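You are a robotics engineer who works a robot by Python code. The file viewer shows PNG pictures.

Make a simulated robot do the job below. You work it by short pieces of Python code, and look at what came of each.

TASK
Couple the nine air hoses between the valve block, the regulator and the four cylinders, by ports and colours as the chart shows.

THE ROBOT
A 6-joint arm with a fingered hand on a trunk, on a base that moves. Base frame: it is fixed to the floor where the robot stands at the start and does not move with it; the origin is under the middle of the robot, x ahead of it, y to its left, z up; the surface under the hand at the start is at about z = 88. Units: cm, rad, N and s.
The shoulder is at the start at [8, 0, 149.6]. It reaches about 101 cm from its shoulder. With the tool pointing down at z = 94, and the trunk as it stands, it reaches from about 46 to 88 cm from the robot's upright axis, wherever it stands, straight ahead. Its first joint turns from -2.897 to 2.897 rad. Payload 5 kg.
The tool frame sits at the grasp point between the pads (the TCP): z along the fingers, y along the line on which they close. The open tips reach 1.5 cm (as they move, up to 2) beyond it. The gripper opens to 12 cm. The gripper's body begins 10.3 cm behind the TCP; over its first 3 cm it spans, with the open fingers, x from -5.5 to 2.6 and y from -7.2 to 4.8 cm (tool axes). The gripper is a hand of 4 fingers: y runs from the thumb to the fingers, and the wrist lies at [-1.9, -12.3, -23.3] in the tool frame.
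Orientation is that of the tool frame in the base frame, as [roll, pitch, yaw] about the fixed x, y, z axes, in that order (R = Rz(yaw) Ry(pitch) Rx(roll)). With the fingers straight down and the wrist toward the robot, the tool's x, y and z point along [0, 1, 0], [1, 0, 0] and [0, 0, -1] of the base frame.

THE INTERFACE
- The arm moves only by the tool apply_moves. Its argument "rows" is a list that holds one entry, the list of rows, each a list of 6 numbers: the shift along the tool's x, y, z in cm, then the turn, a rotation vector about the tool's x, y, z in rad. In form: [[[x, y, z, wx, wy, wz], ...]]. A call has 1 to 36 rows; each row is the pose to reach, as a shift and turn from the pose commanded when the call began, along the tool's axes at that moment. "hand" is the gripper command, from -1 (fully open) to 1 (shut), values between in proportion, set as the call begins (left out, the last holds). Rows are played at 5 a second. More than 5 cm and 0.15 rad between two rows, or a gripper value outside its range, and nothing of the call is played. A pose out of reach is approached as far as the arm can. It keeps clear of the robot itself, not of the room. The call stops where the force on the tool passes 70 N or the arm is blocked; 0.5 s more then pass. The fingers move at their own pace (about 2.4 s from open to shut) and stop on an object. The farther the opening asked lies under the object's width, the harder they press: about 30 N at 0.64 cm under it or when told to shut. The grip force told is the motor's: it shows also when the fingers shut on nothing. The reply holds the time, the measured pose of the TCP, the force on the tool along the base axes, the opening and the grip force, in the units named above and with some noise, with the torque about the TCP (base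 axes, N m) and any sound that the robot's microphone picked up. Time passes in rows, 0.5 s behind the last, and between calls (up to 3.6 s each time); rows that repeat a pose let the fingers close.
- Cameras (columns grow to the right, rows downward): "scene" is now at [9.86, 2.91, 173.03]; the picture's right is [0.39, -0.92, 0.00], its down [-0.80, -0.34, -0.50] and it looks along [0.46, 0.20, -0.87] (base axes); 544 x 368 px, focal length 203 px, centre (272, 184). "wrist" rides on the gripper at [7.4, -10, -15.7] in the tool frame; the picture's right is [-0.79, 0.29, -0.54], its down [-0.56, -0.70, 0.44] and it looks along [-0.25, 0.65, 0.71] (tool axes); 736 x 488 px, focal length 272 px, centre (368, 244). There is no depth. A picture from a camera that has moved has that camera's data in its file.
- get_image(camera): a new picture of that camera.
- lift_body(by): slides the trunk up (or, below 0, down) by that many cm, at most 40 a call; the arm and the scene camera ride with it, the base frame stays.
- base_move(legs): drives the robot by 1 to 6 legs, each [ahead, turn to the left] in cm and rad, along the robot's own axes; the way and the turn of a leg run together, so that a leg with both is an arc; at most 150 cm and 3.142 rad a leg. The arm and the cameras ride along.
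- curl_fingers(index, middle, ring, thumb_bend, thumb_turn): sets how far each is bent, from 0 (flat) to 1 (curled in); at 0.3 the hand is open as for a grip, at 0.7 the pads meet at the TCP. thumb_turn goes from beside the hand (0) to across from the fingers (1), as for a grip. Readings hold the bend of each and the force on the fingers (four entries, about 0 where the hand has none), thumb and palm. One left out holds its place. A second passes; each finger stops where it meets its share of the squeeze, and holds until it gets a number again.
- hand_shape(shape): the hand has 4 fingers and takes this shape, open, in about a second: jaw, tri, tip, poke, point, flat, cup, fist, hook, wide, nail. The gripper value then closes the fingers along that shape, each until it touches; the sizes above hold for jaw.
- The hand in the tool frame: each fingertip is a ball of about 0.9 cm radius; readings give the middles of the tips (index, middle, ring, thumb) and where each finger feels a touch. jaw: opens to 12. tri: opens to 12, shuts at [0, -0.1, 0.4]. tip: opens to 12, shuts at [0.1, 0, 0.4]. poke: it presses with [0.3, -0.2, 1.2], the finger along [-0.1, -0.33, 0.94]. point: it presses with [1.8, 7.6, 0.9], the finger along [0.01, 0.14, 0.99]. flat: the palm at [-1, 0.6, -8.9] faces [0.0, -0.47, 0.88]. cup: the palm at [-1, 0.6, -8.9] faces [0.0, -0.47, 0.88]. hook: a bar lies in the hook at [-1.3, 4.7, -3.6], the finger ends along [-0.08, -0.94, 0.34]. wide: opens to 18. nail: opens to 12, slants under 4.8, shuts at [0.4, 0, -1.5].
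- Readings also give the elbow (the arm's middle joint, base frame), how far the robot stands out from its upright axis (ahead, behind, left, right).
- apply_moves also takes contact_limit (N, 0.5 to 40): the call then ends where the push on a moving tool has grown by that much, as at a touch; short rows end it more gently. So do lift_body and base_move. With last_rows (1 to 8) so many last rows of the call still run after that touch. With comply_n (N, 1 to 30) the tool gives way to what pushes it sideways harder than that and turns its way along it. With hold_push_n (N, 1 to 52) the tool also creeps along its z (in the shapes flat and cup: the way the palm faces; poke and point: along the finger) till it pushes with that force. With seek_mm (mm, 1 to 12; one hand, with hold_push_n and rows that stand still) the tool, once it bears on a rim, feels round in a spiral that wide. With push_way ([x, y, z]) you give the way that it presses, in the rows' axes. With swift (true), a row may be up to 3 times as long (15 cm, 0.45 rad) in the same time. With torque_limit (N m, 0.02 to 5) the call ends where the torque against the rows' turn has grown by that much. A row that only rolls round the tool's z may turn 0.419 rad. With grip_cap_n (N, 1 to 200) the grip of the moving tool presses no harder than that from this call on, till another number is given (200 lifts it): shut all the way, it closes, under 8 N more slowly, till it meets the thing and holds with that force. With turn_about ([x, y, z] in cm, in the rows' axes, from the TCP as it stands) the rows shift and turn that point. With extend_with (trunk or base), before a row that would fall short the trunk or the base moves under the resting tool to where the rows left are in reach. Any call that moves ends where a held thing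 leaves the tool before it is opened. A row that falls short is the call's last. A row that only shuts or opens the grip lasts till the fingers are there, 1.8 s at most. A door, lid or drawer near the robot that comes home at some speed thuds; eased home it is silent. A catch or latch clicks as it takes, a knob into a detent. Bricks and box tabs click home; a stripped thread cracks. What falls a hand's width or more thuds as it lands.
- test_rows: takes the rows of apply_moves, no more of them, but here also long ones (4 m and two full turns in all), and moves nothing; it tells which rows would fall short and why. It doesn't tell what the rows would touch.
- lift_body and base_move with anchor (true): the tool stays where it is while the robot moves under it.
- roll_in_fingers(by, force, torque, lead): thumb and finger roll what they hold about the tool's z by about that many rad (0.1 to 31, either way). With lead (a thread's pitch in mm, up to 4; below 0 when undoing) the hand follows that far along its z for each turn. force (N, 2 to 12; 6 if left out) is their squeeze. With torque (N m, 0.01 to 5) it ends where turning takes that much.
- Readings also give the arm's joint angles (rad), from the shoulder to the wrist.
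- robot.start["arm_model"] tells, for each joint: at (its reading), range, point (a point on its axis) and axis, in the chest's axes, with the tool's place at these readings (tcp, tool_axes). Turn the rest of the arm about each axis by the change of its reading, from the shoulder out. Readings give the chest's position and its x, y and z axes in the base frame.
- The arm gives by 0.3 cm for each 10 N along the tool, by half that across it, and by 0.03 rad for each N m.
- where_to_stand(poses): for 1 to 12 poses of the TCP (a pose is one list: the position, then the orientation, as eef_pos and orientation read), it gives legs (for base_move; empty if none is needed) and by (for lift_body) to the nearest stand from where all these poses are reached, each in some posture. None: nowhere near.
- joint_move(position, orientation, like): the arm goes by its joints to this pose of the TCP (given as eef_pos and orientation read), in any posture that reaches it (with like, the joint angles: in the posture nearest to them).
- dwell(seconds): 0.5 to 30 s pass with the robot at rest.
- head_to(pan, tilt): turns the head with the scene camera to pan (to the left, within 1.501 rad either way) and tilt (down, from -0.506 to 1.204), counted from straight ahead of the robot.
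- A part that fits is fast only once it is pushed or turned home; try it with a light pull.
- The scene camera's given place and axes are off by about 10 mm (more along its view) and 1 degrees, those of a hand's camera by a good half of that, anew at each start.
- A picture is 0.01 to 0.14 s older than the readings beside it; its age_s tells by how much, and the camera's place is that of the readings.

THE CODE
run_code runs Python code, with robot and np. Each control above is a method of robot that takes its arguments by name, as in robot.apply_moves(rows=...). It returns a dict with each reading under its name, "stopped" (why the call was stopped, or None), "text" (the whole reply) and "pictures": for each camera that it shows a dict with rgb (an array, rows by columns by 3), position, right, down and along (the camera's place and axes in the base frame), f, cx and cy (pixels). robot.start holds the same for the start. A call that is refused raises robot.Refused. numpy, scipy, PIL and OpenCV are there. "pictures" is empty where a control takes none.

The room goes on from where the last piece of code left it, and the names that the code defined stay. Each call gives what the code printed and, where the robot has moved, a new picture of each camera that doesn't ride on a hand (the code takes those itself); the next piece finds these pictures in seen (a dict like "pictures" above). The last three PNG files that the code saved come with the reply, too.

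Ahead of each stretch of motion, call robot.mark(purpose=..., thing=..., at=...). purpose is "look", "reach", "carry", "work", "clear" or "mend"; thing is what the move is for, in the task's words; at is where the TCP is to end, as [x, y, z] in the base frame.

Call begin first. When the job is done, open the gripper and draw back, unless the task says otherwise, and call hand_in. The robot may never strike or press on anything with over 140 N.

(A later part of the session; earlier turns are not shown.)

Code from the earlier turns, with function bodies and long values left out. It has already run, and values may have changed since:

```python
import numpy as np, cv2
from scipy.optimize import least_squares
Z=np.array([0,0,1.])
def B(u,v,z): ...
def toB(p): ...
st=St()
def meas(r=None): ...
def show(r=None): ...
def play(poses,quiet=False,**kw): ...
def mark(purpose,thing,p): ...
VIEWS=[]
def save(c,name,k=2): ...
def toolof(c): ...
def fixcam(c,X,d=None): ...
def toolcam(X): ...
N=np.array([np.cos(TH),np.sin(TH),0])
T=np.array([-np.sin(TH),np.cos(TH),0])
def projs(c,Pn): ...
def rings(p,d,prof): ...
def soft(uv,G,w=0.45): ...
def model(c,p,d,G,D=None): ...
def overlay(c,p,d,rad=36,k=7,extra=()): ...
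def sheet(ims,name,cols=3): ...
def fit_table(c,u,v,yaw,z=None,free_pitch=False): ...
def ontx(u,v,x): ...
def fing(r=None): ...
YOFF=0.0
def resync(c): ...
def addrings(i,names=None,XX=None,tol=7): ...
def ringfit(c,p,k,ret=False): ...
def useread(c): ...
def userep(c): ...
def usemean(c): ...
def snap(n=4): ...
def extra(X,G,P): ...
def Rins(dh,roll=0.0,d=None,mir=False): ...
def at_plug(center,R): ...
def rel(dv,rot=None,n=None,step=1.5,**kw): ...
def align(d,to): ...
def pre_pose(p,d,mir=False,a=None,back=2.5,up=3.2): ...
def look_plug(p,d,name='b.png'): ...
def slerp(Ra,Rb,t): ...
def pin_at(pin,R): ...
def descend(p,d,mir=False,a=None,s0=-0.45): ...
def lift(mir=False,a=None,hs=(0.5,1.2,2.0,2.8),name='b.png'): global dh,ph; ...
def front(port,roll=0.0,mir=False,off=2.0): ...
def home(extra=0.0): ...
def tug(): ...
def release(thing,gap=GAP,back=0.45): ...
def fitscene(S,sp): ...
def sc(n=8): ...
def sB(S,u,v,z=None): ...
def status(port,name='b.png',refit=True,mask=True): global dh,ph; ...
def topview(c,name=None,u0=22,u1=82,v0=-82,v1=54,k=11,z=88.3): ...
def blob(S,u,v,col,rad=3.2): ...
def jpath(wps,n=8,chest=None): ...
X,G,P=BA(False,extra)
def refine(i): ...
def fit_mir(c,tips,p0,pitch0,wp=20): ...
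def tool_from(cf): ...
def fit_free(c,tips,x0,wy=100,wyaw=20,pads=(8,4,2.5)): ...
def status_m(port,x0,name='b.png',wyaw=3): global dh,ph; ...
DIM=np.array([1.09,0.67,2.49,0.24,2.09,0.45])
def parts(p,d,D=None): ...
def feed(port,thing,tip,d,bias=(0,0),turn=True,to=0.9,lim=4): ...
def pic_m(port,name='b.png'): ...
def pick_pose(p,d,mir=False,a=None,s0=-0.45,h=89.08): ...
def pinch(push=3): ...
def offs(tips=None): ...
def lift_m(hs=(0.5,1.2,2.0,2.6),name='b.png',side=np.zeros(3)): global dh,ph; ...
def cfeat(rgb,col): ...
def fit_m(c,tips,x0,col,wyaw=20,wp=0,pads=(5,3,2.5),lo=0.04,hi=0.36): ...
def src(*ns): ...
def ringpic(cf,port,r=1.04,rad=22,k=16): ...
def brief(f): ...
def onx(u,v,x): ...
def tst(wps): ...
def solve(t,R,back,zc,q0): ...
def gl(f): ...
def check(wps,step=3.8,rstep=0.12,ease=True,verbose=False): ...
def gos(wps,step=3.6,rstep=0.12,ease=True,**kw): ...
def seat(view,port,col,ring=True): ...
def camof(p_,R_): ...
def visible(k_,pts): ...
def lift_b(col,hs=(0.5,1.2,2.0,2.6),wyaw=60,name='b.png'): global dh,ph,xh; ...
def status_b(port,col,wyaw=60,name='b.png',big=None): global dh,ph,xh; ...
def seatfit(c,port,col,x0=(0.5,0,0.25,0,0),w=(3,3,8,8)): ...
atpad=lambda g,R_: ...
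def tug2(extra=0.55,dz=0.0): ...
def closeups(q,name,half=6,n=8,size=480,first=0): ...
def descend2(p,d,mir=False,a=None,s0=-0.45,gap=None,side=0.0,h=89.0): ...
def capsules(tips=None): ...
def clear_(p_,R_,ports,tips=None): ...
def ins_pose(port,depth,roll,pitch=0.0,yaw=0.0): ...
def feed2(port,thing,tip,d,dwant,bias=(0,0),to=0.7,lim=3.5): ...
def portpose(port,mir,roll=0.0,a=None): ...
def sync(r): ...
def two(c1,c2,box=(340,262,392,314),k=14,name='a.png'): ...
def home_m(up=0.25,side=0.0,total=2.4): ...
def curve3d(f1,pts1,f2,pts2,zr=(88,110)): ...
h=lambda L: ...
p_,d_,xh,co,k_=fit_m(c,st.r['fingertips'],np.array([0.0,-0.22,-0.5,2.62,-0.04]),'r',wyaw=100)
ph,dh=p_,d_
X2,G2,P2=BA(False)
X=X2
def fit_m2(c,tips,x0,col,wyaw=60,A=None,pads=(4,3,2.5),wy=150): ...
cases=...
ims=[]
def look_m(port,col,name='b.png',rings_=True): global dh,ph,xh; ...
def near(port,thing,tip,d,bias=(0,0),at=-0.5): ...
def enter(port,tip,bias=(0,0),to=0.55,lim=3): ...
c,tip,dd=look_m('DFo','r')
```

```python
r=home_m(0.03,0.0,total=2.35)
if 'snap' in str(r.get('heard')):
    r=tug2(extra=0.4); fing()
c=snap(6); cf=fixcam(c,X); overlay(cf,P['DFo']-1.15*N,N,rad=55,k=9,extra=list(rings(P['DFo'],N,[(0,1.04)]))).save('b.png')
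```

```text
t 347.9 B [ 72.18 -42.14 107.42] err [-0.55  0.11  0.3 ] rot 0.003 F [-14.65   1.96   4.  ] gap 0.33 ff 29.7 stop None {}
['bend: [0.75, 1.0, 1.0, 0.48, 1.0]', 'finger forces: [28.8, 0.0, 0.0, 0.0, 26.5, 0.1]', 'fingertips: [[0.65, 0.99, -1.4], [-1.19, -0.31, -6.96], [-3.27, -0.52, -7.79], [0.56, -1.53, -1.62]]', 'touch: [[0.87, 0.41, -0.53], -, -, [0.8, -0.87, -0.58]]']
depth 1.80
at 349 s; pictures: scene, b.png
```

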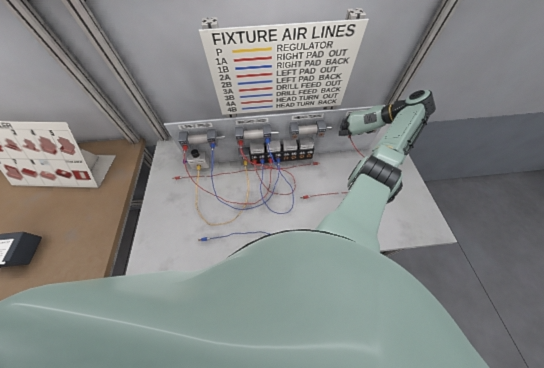

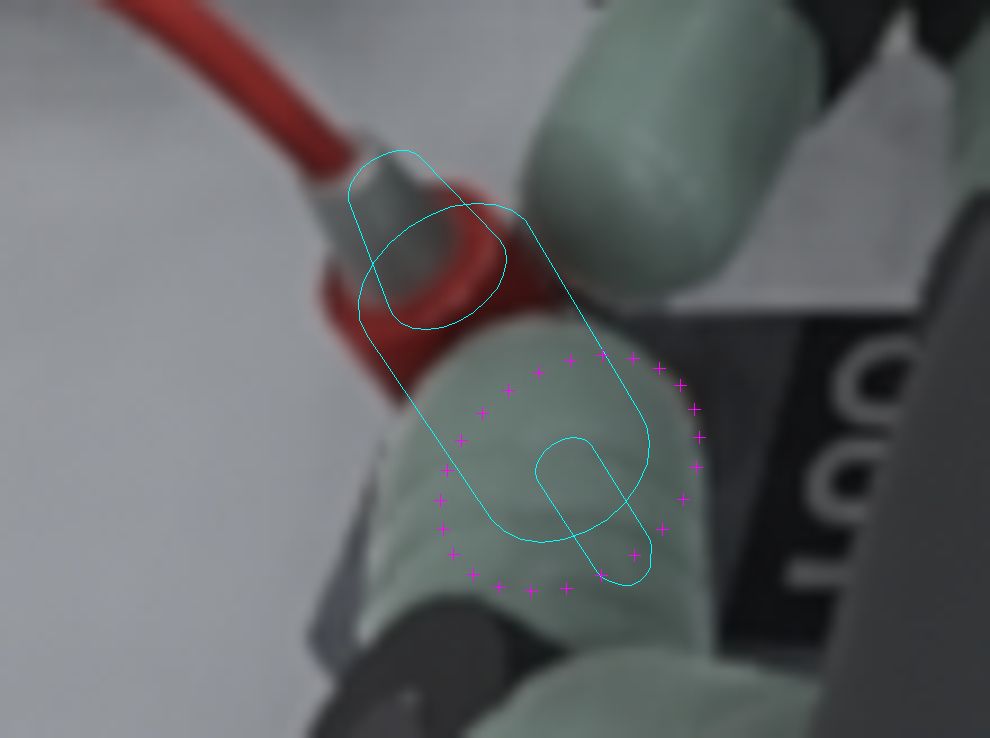

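```python
p0=st.p.copy()
r=play([(p0+s*N,st.R) for s in (0.2,0.4,0.55)]); fing()
c=snap(6); cf=fixcam(c,X); overlay(cf,P['DFo']-1.15*N,N,rad=55,k=9,extra=list(rings(P['DFo'],N,[(0,1.04)]))).save('b.png')
```

```text
t 350.3 B [ 72.63 -42.29 107.4 ] err [-0.65 -0.03  0.28] rot 0.004 F [-12.74   2.97   3.9 ] gap 0.3 ff 29.6 stop None {'heard': 'snap'}
['bend: [0.75, 1.0, 1.0, 0.48, 1.0]', 'finger forces: [29.0, 0.1, 0.0, 0.0, 25.7, 0.0]', 'fingertips: [[0.65, 0.99, -1.4], [-1.19, -0.31, -6.96], [-3.27, -0.52, -7.79], [0.56, -1.53, -1.62]]', 'touch: [[1.0, 0.33, -0.49], -, -, [1.0, -0.88, -0.65]]', 'heard: snap']
at 350 s; pictures: scene, b.png
```

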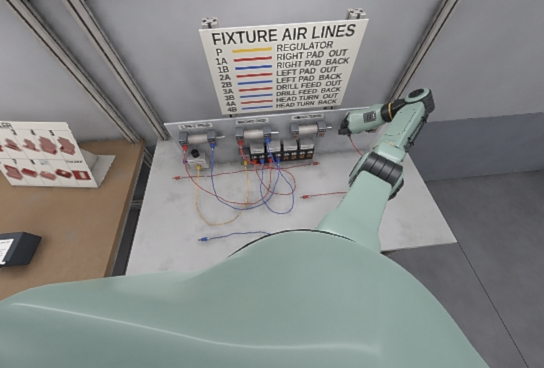

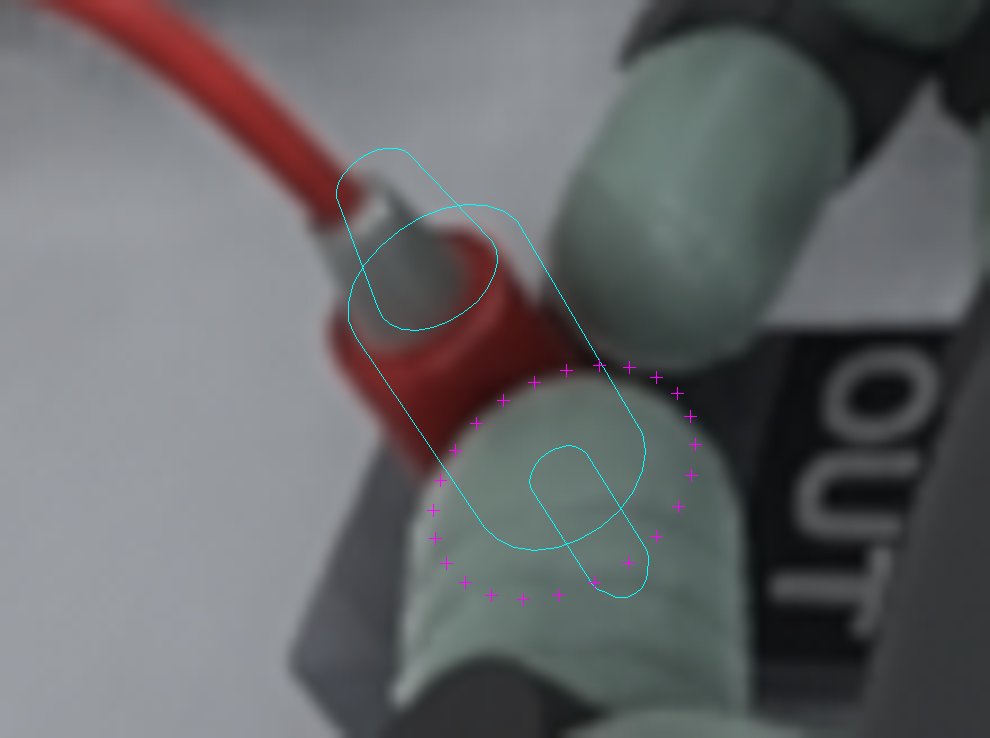

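```python
r=tug2(extra=0.45); fing()
r=release('red hose at DRILL FEED OUT',gap=2.5,back=0.4); fing()
c=snap(6); cf=fixcam(c,X); overlay(cf,P['DFo']-1.15*N,N,rad=55,k=9,extra=list(rings(P['DFo'],N,[(0,1.04)]))).save('b.png'); save(c,'a.png',2)
S=sc(); b_=blob(S,53,-23.5,'r'); print(b_); p,d,xx,co=fit_table(cf,b_[0],b_[1],1.75); print(xx,co)
```

```text
t 351.7 B [ 72.35 -42.2  107.42] err [0.28 0.05 0.3 ] rot 0.003 F [5.38 0.25 4.2 ] gap 0.11 ff 30.0 stop None {}
['bend: [0.74, 1.0, 1.0, 0.48, 1.0]', 'finger forces: [23.7, 0.0, 0.0, 0.1, 22.9, 0.1]', 'fingertips: [[0.53, 0.98, -1.28], [-1.19, -0.31, -6.96], [-3.27, -0.52, -7.79], [0.1, -1.35, -1.69]]', 'touch: [[0.93, 0.54, -0.38], -, -, [0.76, -0.81, -0.75]]']
gap 2.61
['bend: [0.72, 0.94, 0.96, 0.48, 1.0]', 'finger forces: [0.0, 0.1, 0.0, 0.1, 0.1, 0.0]', 'fingertips: [[0.45, 2.14, -1.54], [-1.02, -0.38, -5.7], [-3.31, -0.82, -6.76], [0.26, -2.32, -1.57]]']
[ 53.98 -23.41  88.69]
[ 54.04 -23.17   1.62  -0.  ] 3.26816162010234
at 353 s; pictures: scene, b.png, a.png
```

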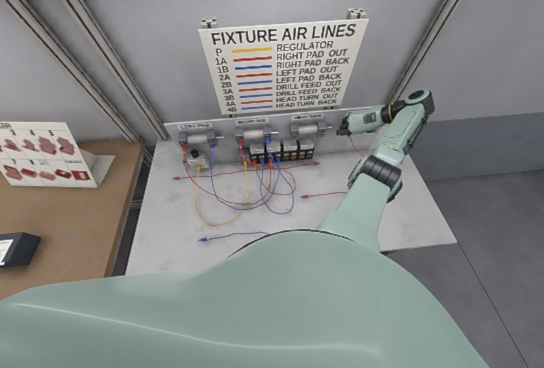

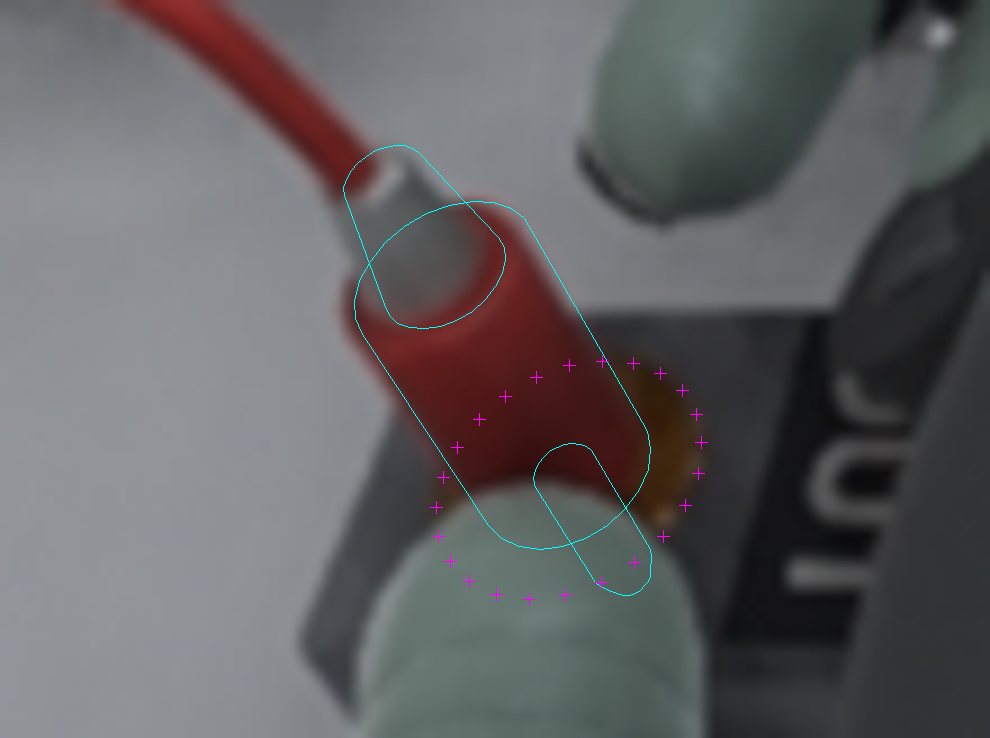

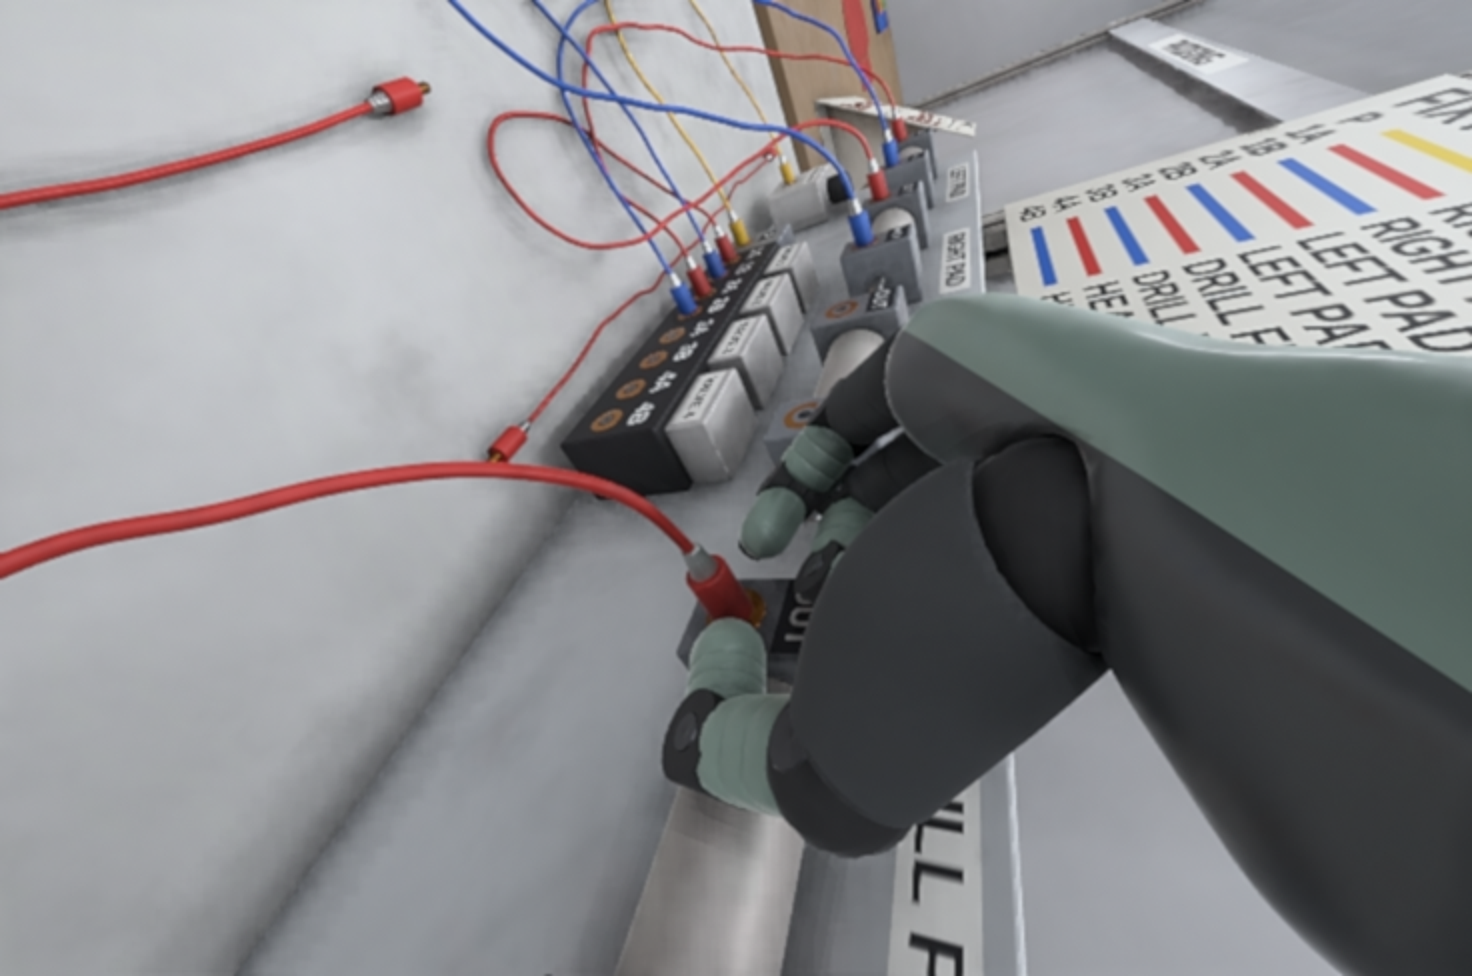

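```python
pp,Rp=pre_pose(p,d); R0=st.R
mark('reach','free end of the DRILL FEED OUT hose',pick_pose(p,d)[0])
wps=[(st.p-0.8*N+1.8*Z,R0),(st.p-5*N+3*Z+4*T,slerp(R0,Rp,0.2)),(B(58,-28,101),slerp(R0,Rp,0.8)),(pp+2.5*Z,Rp),(pp,Rp)]
r=gos(wps,step=3.8)
c,p,d=look_plug(p,d); save(c,'a.png',2)
```

```text
rows 19 qmin [ 0.27  0.18  0.75  0.81 -1.94 -2.37] qmax [ 0.32  0.98  1.68  0.96 -1.61 -0.56] err 0.0 elbow zmin 108 umax 38
t 357.2 B [ 54.37 -25.46  90.77] err [0.06 0.2  0.01] rot 0.003 F [-0.46 -0.43 -0.5 ] gap 2.64 ff 0.1 stop None {}
plug [ 54.02 -23.18   1.61  -0.  ] cost 2.7 moved [-0.02 -0.01  0.  ]
at 357 s; pictures: scene, b.png, a.png
```

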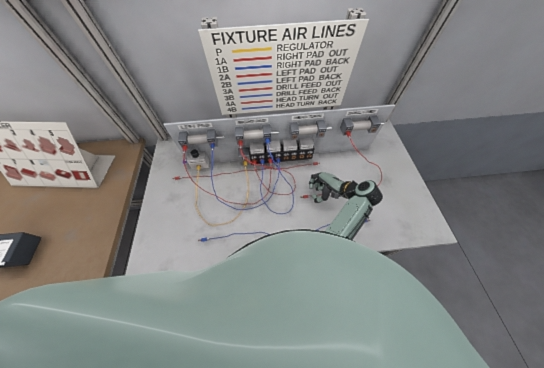

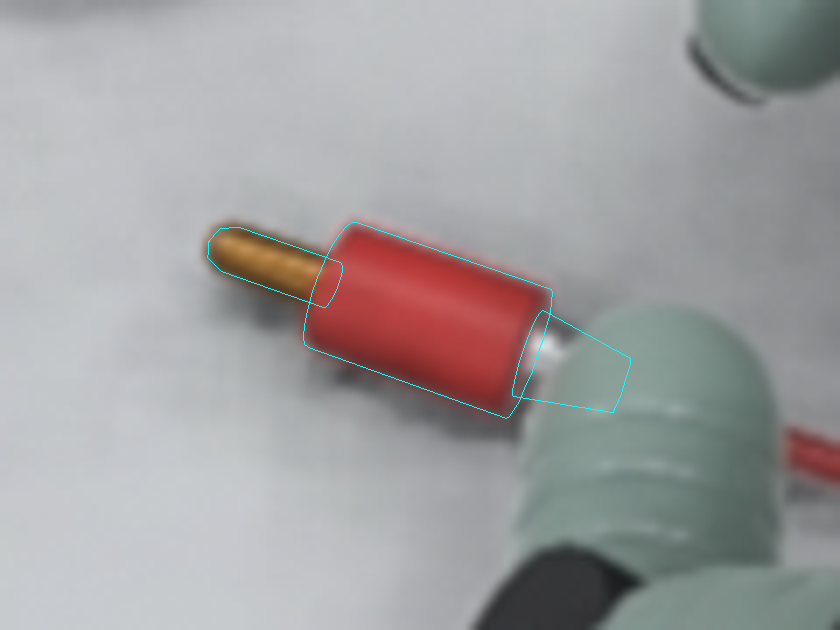

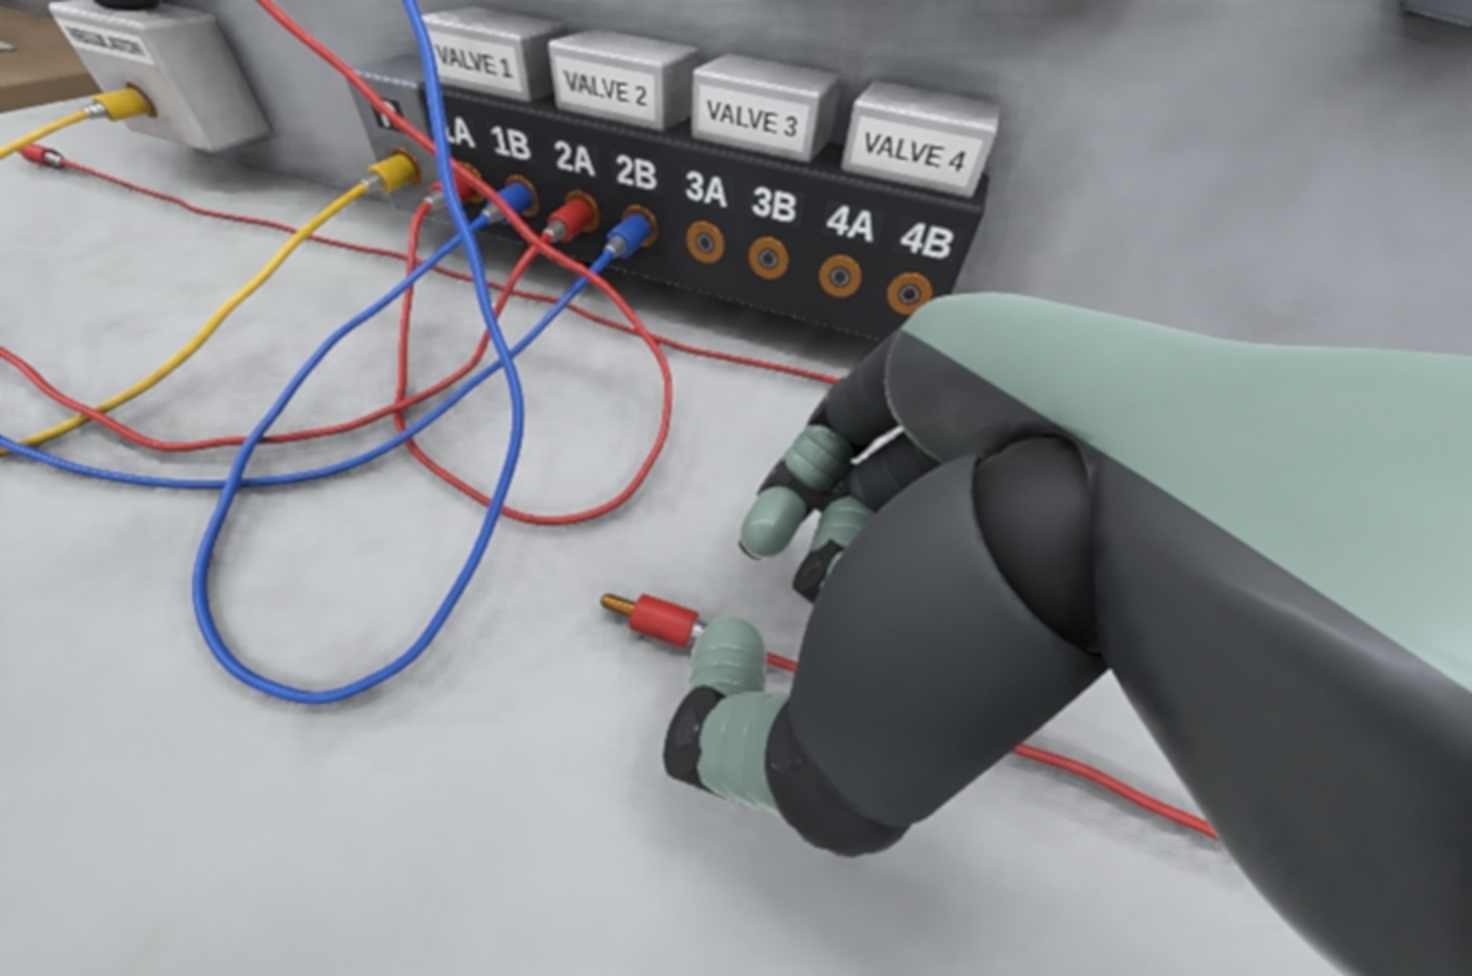

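```python
r=descend2(p,d,s0=-0.52); r=pinch(3); c=lift(); offs()
```

```text
t 358.5 B [ 54.15 -23.44  87.54] err [-0.03 -0.2   0.06] rot 0.008 F [-0.17 -0.93  1.5 ] gap 2.65 ff 0.0 stop None {}
['bend: [0.71, 0.93, 0.95, 0.48, 1.0]', 'finger forces: [0.1, 0.1, 0.0, 0.1, 2.1, 0.0]', 'fingertips: [[0.45, 2.14, -1.54], [-1.12, -0.52, -5.56], [-3.24, -0.83, -6.46], [0.27, -2.34, -1.7]]', 'touch: [-, -, -, [-0.25, -2.44, -0.66]]']
pinch vs plug: along -0.71 left 0.02 z 89.06
t 360.6 B [ 53.92 -23.67  87.5 ] err [0. 0. 0.] rot 0.000 F [-0.36 -0.03  2.4 ] gap 0.86 ff 5.4 stop None {}
['bend: [0.74, 0.97, 0.99, 0.48, 1.0]', 'finger forces: [3.6, 0.0, 0.1, 0.0, 5.4, 0.0]', 'fingertips: [[0.63, 1.08, -1.5], [-1.13, -0.41, -6.41], [-3.26, -0.67, -7.25], [0.33, -1.69, -1.68]]', 'touch: [[0.51, 0.37, -1.31], -, -, [0.13, -1.07, -1.23]]']
tips z [89.11, 89.13]
t 361.9 B [ 54.07 -23.56  90.03] err [ 0.15  0.11 -0.27] rot 0.000 F [ 0.06 -0.72 -0.9 ] gap 0.64 ff 6.2 stop None {}
['bend: [0.75, 1.0, 1.0, 0.48, 1.0]', 'finger forces: [5.7, 0.1, 0.1, 0.1, 6.0, 0.0]', 'fingertips: [[0.53, 1.09, -1.39], [-1.12, -0.28, -6.92], [-3.3, -0.56, -7.79], [0.3, -1.62, -1.72]]', 'touch: [[0.35, 0.47, -1.33], -, -, [0.2, -0.86, -1.51]]']
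hand [ 0.84 -0.22 -0.82  0.54 -0.07] 11.9 s0 -0.76
plug ahead of pads 0.73 below 0.41
at 362 s; pictures: scene, b.png
```

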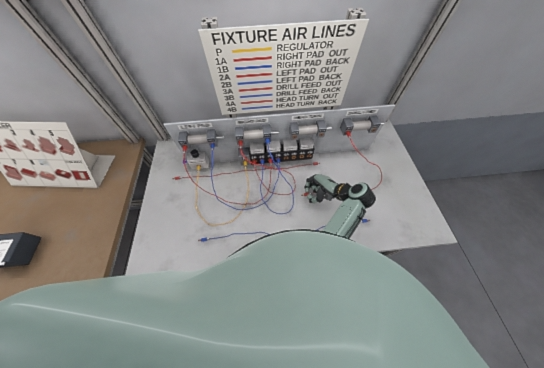

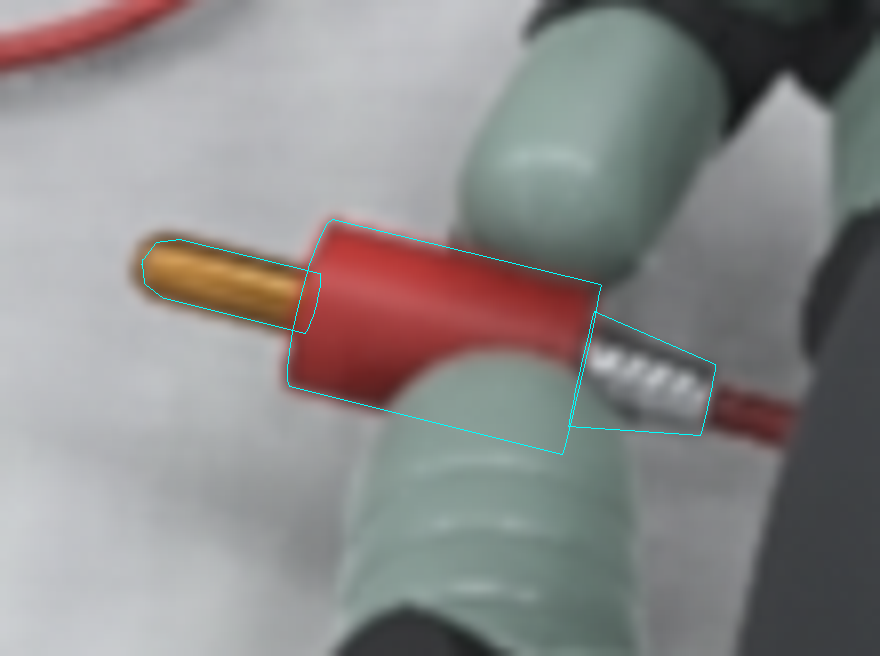

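```python
st.p,st.R=meas(); R0=st.R
pf,Rf=front('3A',roll=0.3,off=1.6)
wps=[at_plug(B(56,-24,96),slerp(R0,Rf,0.25)),at_plug(B(61,-22,99),slerp(R0,Rf,0.75)),at_plug(B(66.5,-18.3,96.5),Rf),(pf,Rf)]
mark('carry','DRILL FEED OUT hose to 3A',pf)
r=gos(wps,step=3.2); fing()
c,tip,dd=status('3A'); offs(); save(c,'a.png',2); print(clear_(*ins_pose('3A',1.4,0.3),['2B']))
```

```text
rows 18 qmin [-0.43 -0.03  1.64 -0.38 -1.57 -0.52] qmax [ 0.29  0.16  2.07  0.79 -1.36  1.78] err 0.0 elbow zmin 106 umax 22
t 366.0 B [ 68.64 -16.7   92.43] err [ 0.18 -0.02  0.03] rot 0.006 F [ 0.05  0.09 -1.  ] gap 0.48 ff 6.2 stop None {}
['bend: [0.75, 1.0, 1.0, 0.48, 1.0]', 'finger forces: [7.6, 0.0, 0.1, 0.1, 7.8, 0.0]', 'fingertips: [[0.53, 1.02, -1.39], [-1.1, -0.25, -7.03], [-3.3, -0.56, -7.79], [0.31, -1.65, -1.56]]', 'touch: [[0.42, 0.43, -1.18], -, -, [0.25, -0.9, -1.46]]']
hand [ 0.86 -0.27 -0.8   0.56 -0.02] 16.7
ring [0.03 0.17 0.44 1.09] rms 0.11 px [-0.74 -0.36]
tip-port [-1.47 -0.03 -0.09] dir [ 1.   -0.04 -0.03]
plug ahead of pads 0.73 below 0.34
{'th': 0.31, 'ix': 3.64, 'md': 3.94}
at 366 s; pictures: scene, b.png, a.png
```

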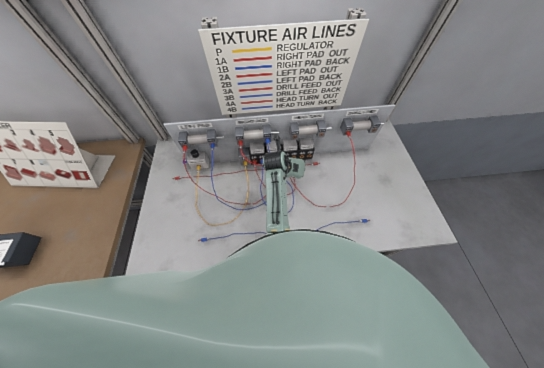

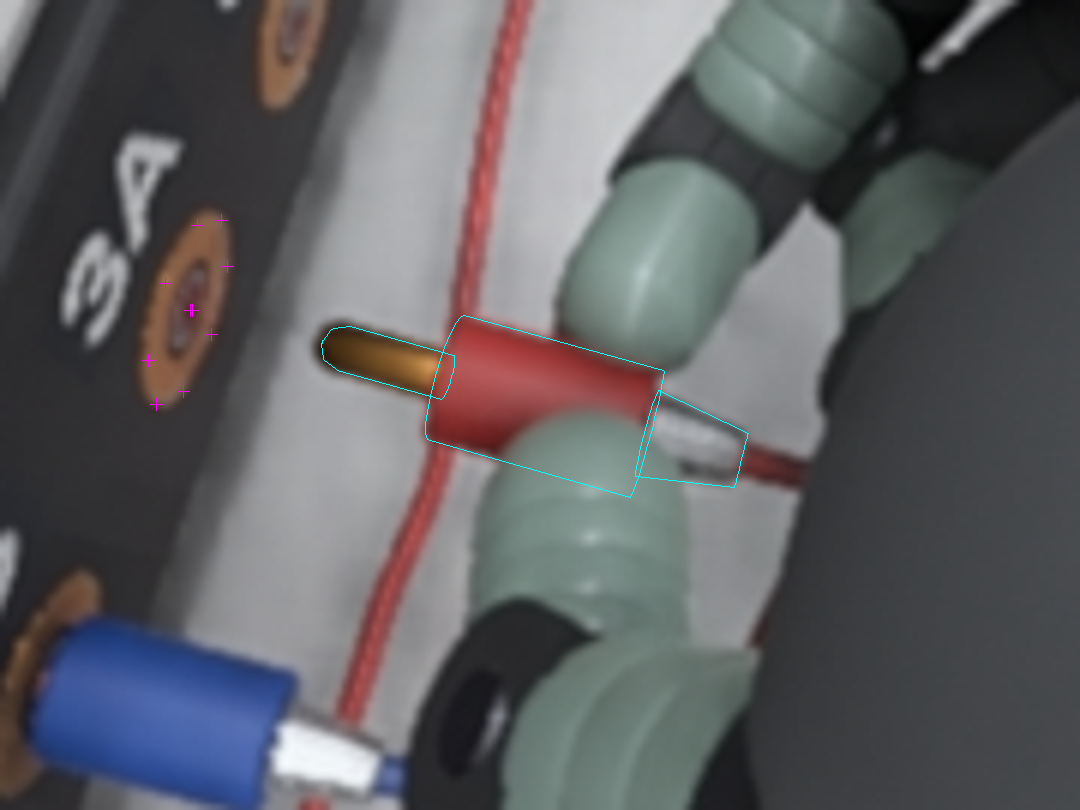

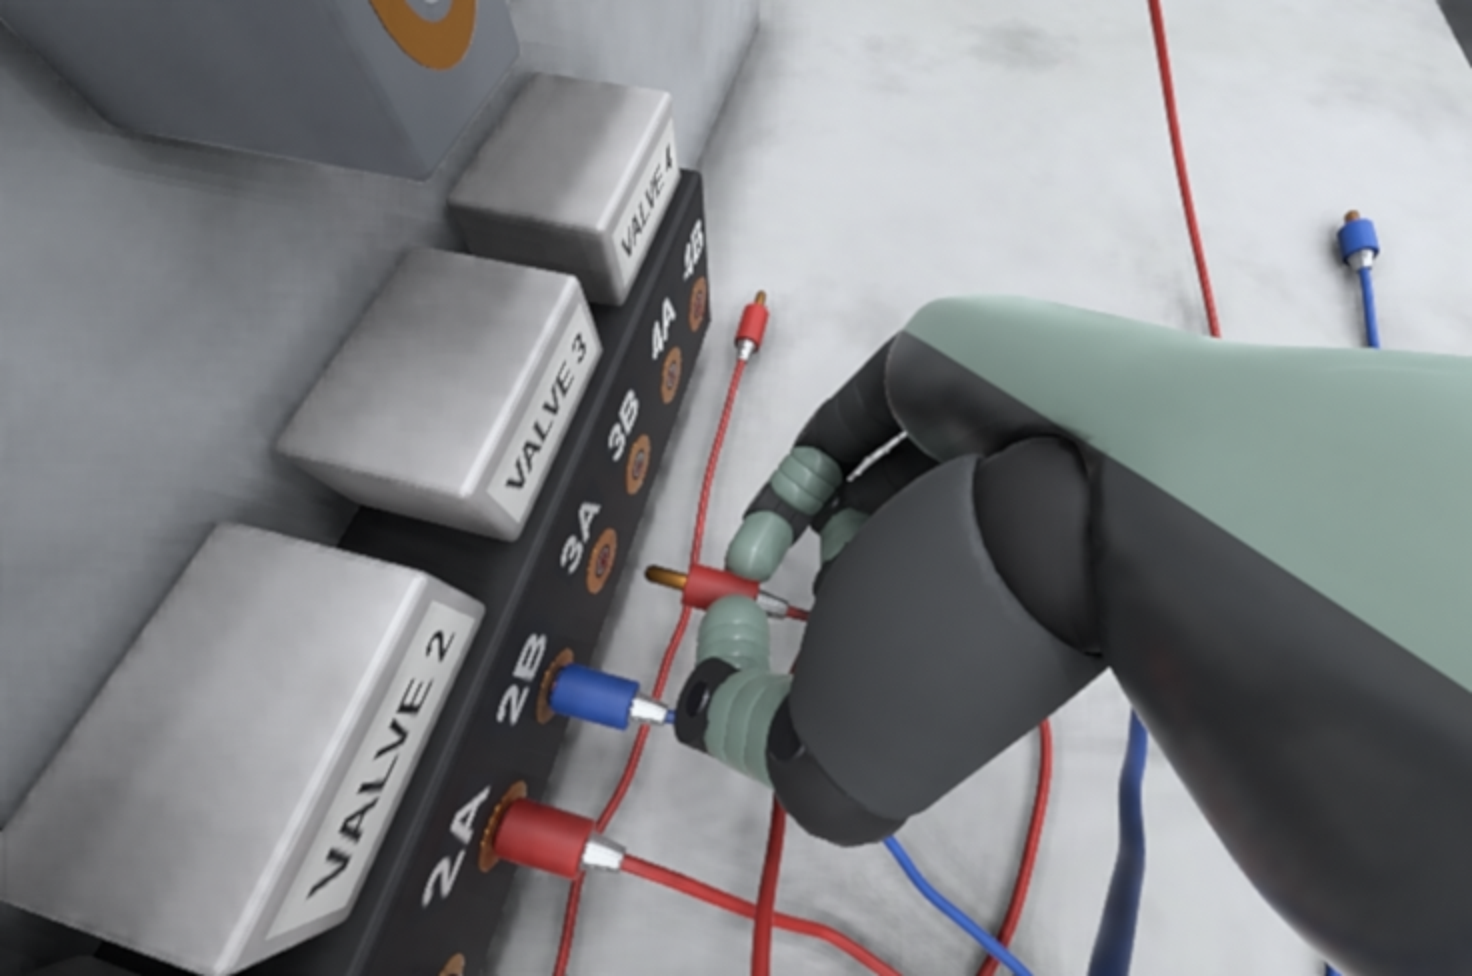

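```python
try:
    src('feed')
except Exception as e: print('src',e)
try:
    print(brief(feed))
except Exception as e: print('brief',e)
print(tip,dd, thing if 'thing' in globals() else None)
out=status('3A')
print(out)
show()
```

```text
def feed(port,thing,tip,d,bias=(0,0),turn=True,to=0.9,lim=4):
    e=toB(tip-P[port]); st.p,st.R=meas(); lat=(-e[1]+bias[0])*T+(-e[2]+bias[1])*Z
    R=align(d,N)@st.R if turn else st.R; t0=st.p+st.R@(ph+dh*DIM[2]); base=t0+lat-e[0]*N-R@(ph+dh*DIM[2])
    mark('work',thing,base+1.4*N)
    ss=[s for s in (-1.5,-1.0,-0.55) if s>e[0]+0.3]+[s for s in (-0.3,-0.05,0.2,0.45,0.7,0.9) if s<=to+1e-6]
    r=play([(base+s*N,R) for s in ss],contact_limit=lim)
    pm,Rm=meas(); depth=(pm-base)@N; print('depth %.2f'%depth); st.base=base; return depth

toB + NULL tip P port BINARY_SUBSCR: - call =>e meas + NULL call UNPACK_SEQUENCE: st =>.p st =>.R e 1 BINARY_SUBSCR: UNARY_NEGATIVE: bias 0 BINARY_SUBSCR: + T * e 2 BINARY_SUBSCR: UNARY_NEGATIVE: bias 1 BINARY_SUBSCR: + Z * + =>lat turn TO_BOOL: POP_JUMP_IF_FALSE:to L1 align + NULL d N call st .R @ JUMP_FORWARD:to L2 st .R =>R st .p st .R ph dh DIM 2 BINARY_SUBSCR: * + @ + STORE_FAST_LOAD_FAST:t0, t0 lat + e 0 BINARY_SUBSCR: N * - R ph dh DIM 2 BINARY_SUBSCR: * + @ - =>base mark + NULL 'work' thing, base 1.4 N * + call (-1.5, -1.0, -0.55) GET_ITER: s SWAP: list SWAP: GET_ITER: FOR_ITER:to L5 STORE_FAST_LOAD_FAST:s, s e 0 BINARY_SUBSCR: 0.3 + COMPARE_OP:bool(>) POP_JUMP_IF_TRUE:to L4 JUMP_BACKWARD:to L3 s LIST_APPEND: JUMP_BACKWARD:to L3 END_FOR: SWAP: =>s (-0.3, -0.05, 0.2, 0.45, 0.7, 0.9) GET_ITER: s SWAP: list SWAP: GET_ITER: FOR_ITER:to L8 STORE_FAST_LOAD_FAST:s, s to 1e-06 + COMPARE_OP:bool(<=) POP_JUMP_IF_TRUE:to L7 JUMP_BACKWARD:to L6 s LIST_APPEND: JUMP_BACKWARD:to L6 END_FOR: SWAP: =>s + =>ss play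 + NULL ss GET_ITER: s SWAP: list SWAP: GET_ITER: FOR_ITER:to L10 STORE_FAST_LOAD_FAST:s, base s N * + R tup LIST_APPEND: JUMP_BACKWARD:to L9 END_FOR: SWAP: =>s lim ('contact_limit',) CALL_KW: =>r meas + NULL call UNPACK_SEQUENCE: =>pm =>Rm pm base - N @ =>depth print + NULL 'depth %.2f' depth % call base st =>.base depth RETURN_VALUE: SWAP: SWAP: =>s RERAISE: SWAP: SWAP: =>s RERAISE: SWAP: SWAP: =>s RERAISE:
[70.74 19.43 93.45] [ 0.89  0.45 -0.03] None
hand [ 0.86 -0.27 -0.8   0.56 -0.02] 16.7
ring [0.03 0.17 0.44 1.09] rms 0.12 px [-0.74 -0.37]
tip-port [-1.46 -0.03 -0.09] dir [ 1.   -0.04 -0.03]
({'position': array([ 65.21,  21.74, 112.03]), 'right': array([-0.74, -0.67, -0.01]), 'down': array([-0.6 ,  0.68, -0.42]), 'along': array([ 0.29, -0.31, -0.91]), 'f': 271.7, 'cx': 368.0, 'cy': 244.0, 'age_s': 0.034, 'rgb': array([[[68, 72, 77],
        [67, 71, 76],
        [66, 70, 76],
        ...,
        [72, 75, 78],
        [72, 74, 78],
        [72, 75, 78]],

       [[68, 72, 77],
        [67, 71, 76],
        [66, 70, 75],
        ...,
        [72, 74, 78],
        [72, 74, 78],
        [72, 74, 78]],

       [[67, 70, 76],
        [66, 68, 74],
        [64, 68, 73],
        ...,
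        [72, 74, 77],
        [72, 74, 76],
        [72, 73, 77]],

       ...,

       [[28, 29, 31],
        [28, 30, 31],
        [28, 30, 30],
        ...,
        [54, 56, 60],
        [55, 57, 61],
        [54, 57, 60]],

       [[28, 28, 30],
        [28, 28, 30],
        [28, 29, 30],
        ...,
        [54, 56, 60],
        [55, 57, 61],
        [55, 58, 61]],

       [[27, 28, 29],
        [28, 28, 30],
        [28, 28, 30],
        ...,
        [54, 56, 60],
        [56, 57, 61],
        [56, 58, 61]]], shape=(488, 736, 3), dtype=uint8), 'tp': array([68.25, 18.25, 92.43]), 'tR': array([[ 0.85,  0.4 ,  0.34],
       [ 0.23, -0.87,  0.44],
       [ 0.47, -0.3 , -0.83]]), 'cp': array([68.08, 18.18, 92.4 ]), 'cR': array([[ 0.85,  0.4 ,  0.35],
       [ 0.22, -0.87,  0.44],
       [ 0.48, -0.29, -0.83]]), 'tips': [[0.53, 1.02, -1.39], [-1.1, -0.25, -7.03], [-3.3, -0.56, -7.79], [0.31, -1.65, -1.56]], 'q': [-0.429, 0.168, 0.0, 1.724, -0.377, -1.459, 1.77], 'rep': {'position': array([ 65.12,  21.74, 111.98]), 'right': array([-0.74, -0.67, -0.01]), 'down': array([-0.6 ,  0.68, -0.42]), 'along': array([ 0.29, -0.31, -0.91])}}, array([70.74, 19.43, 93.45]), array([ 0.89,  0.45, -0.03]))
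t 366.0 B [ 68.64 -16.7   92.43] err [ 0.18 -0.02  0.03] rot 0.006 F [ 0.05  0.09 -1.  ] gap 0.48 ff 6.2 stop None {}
at 366 s; pictures: b.png
```

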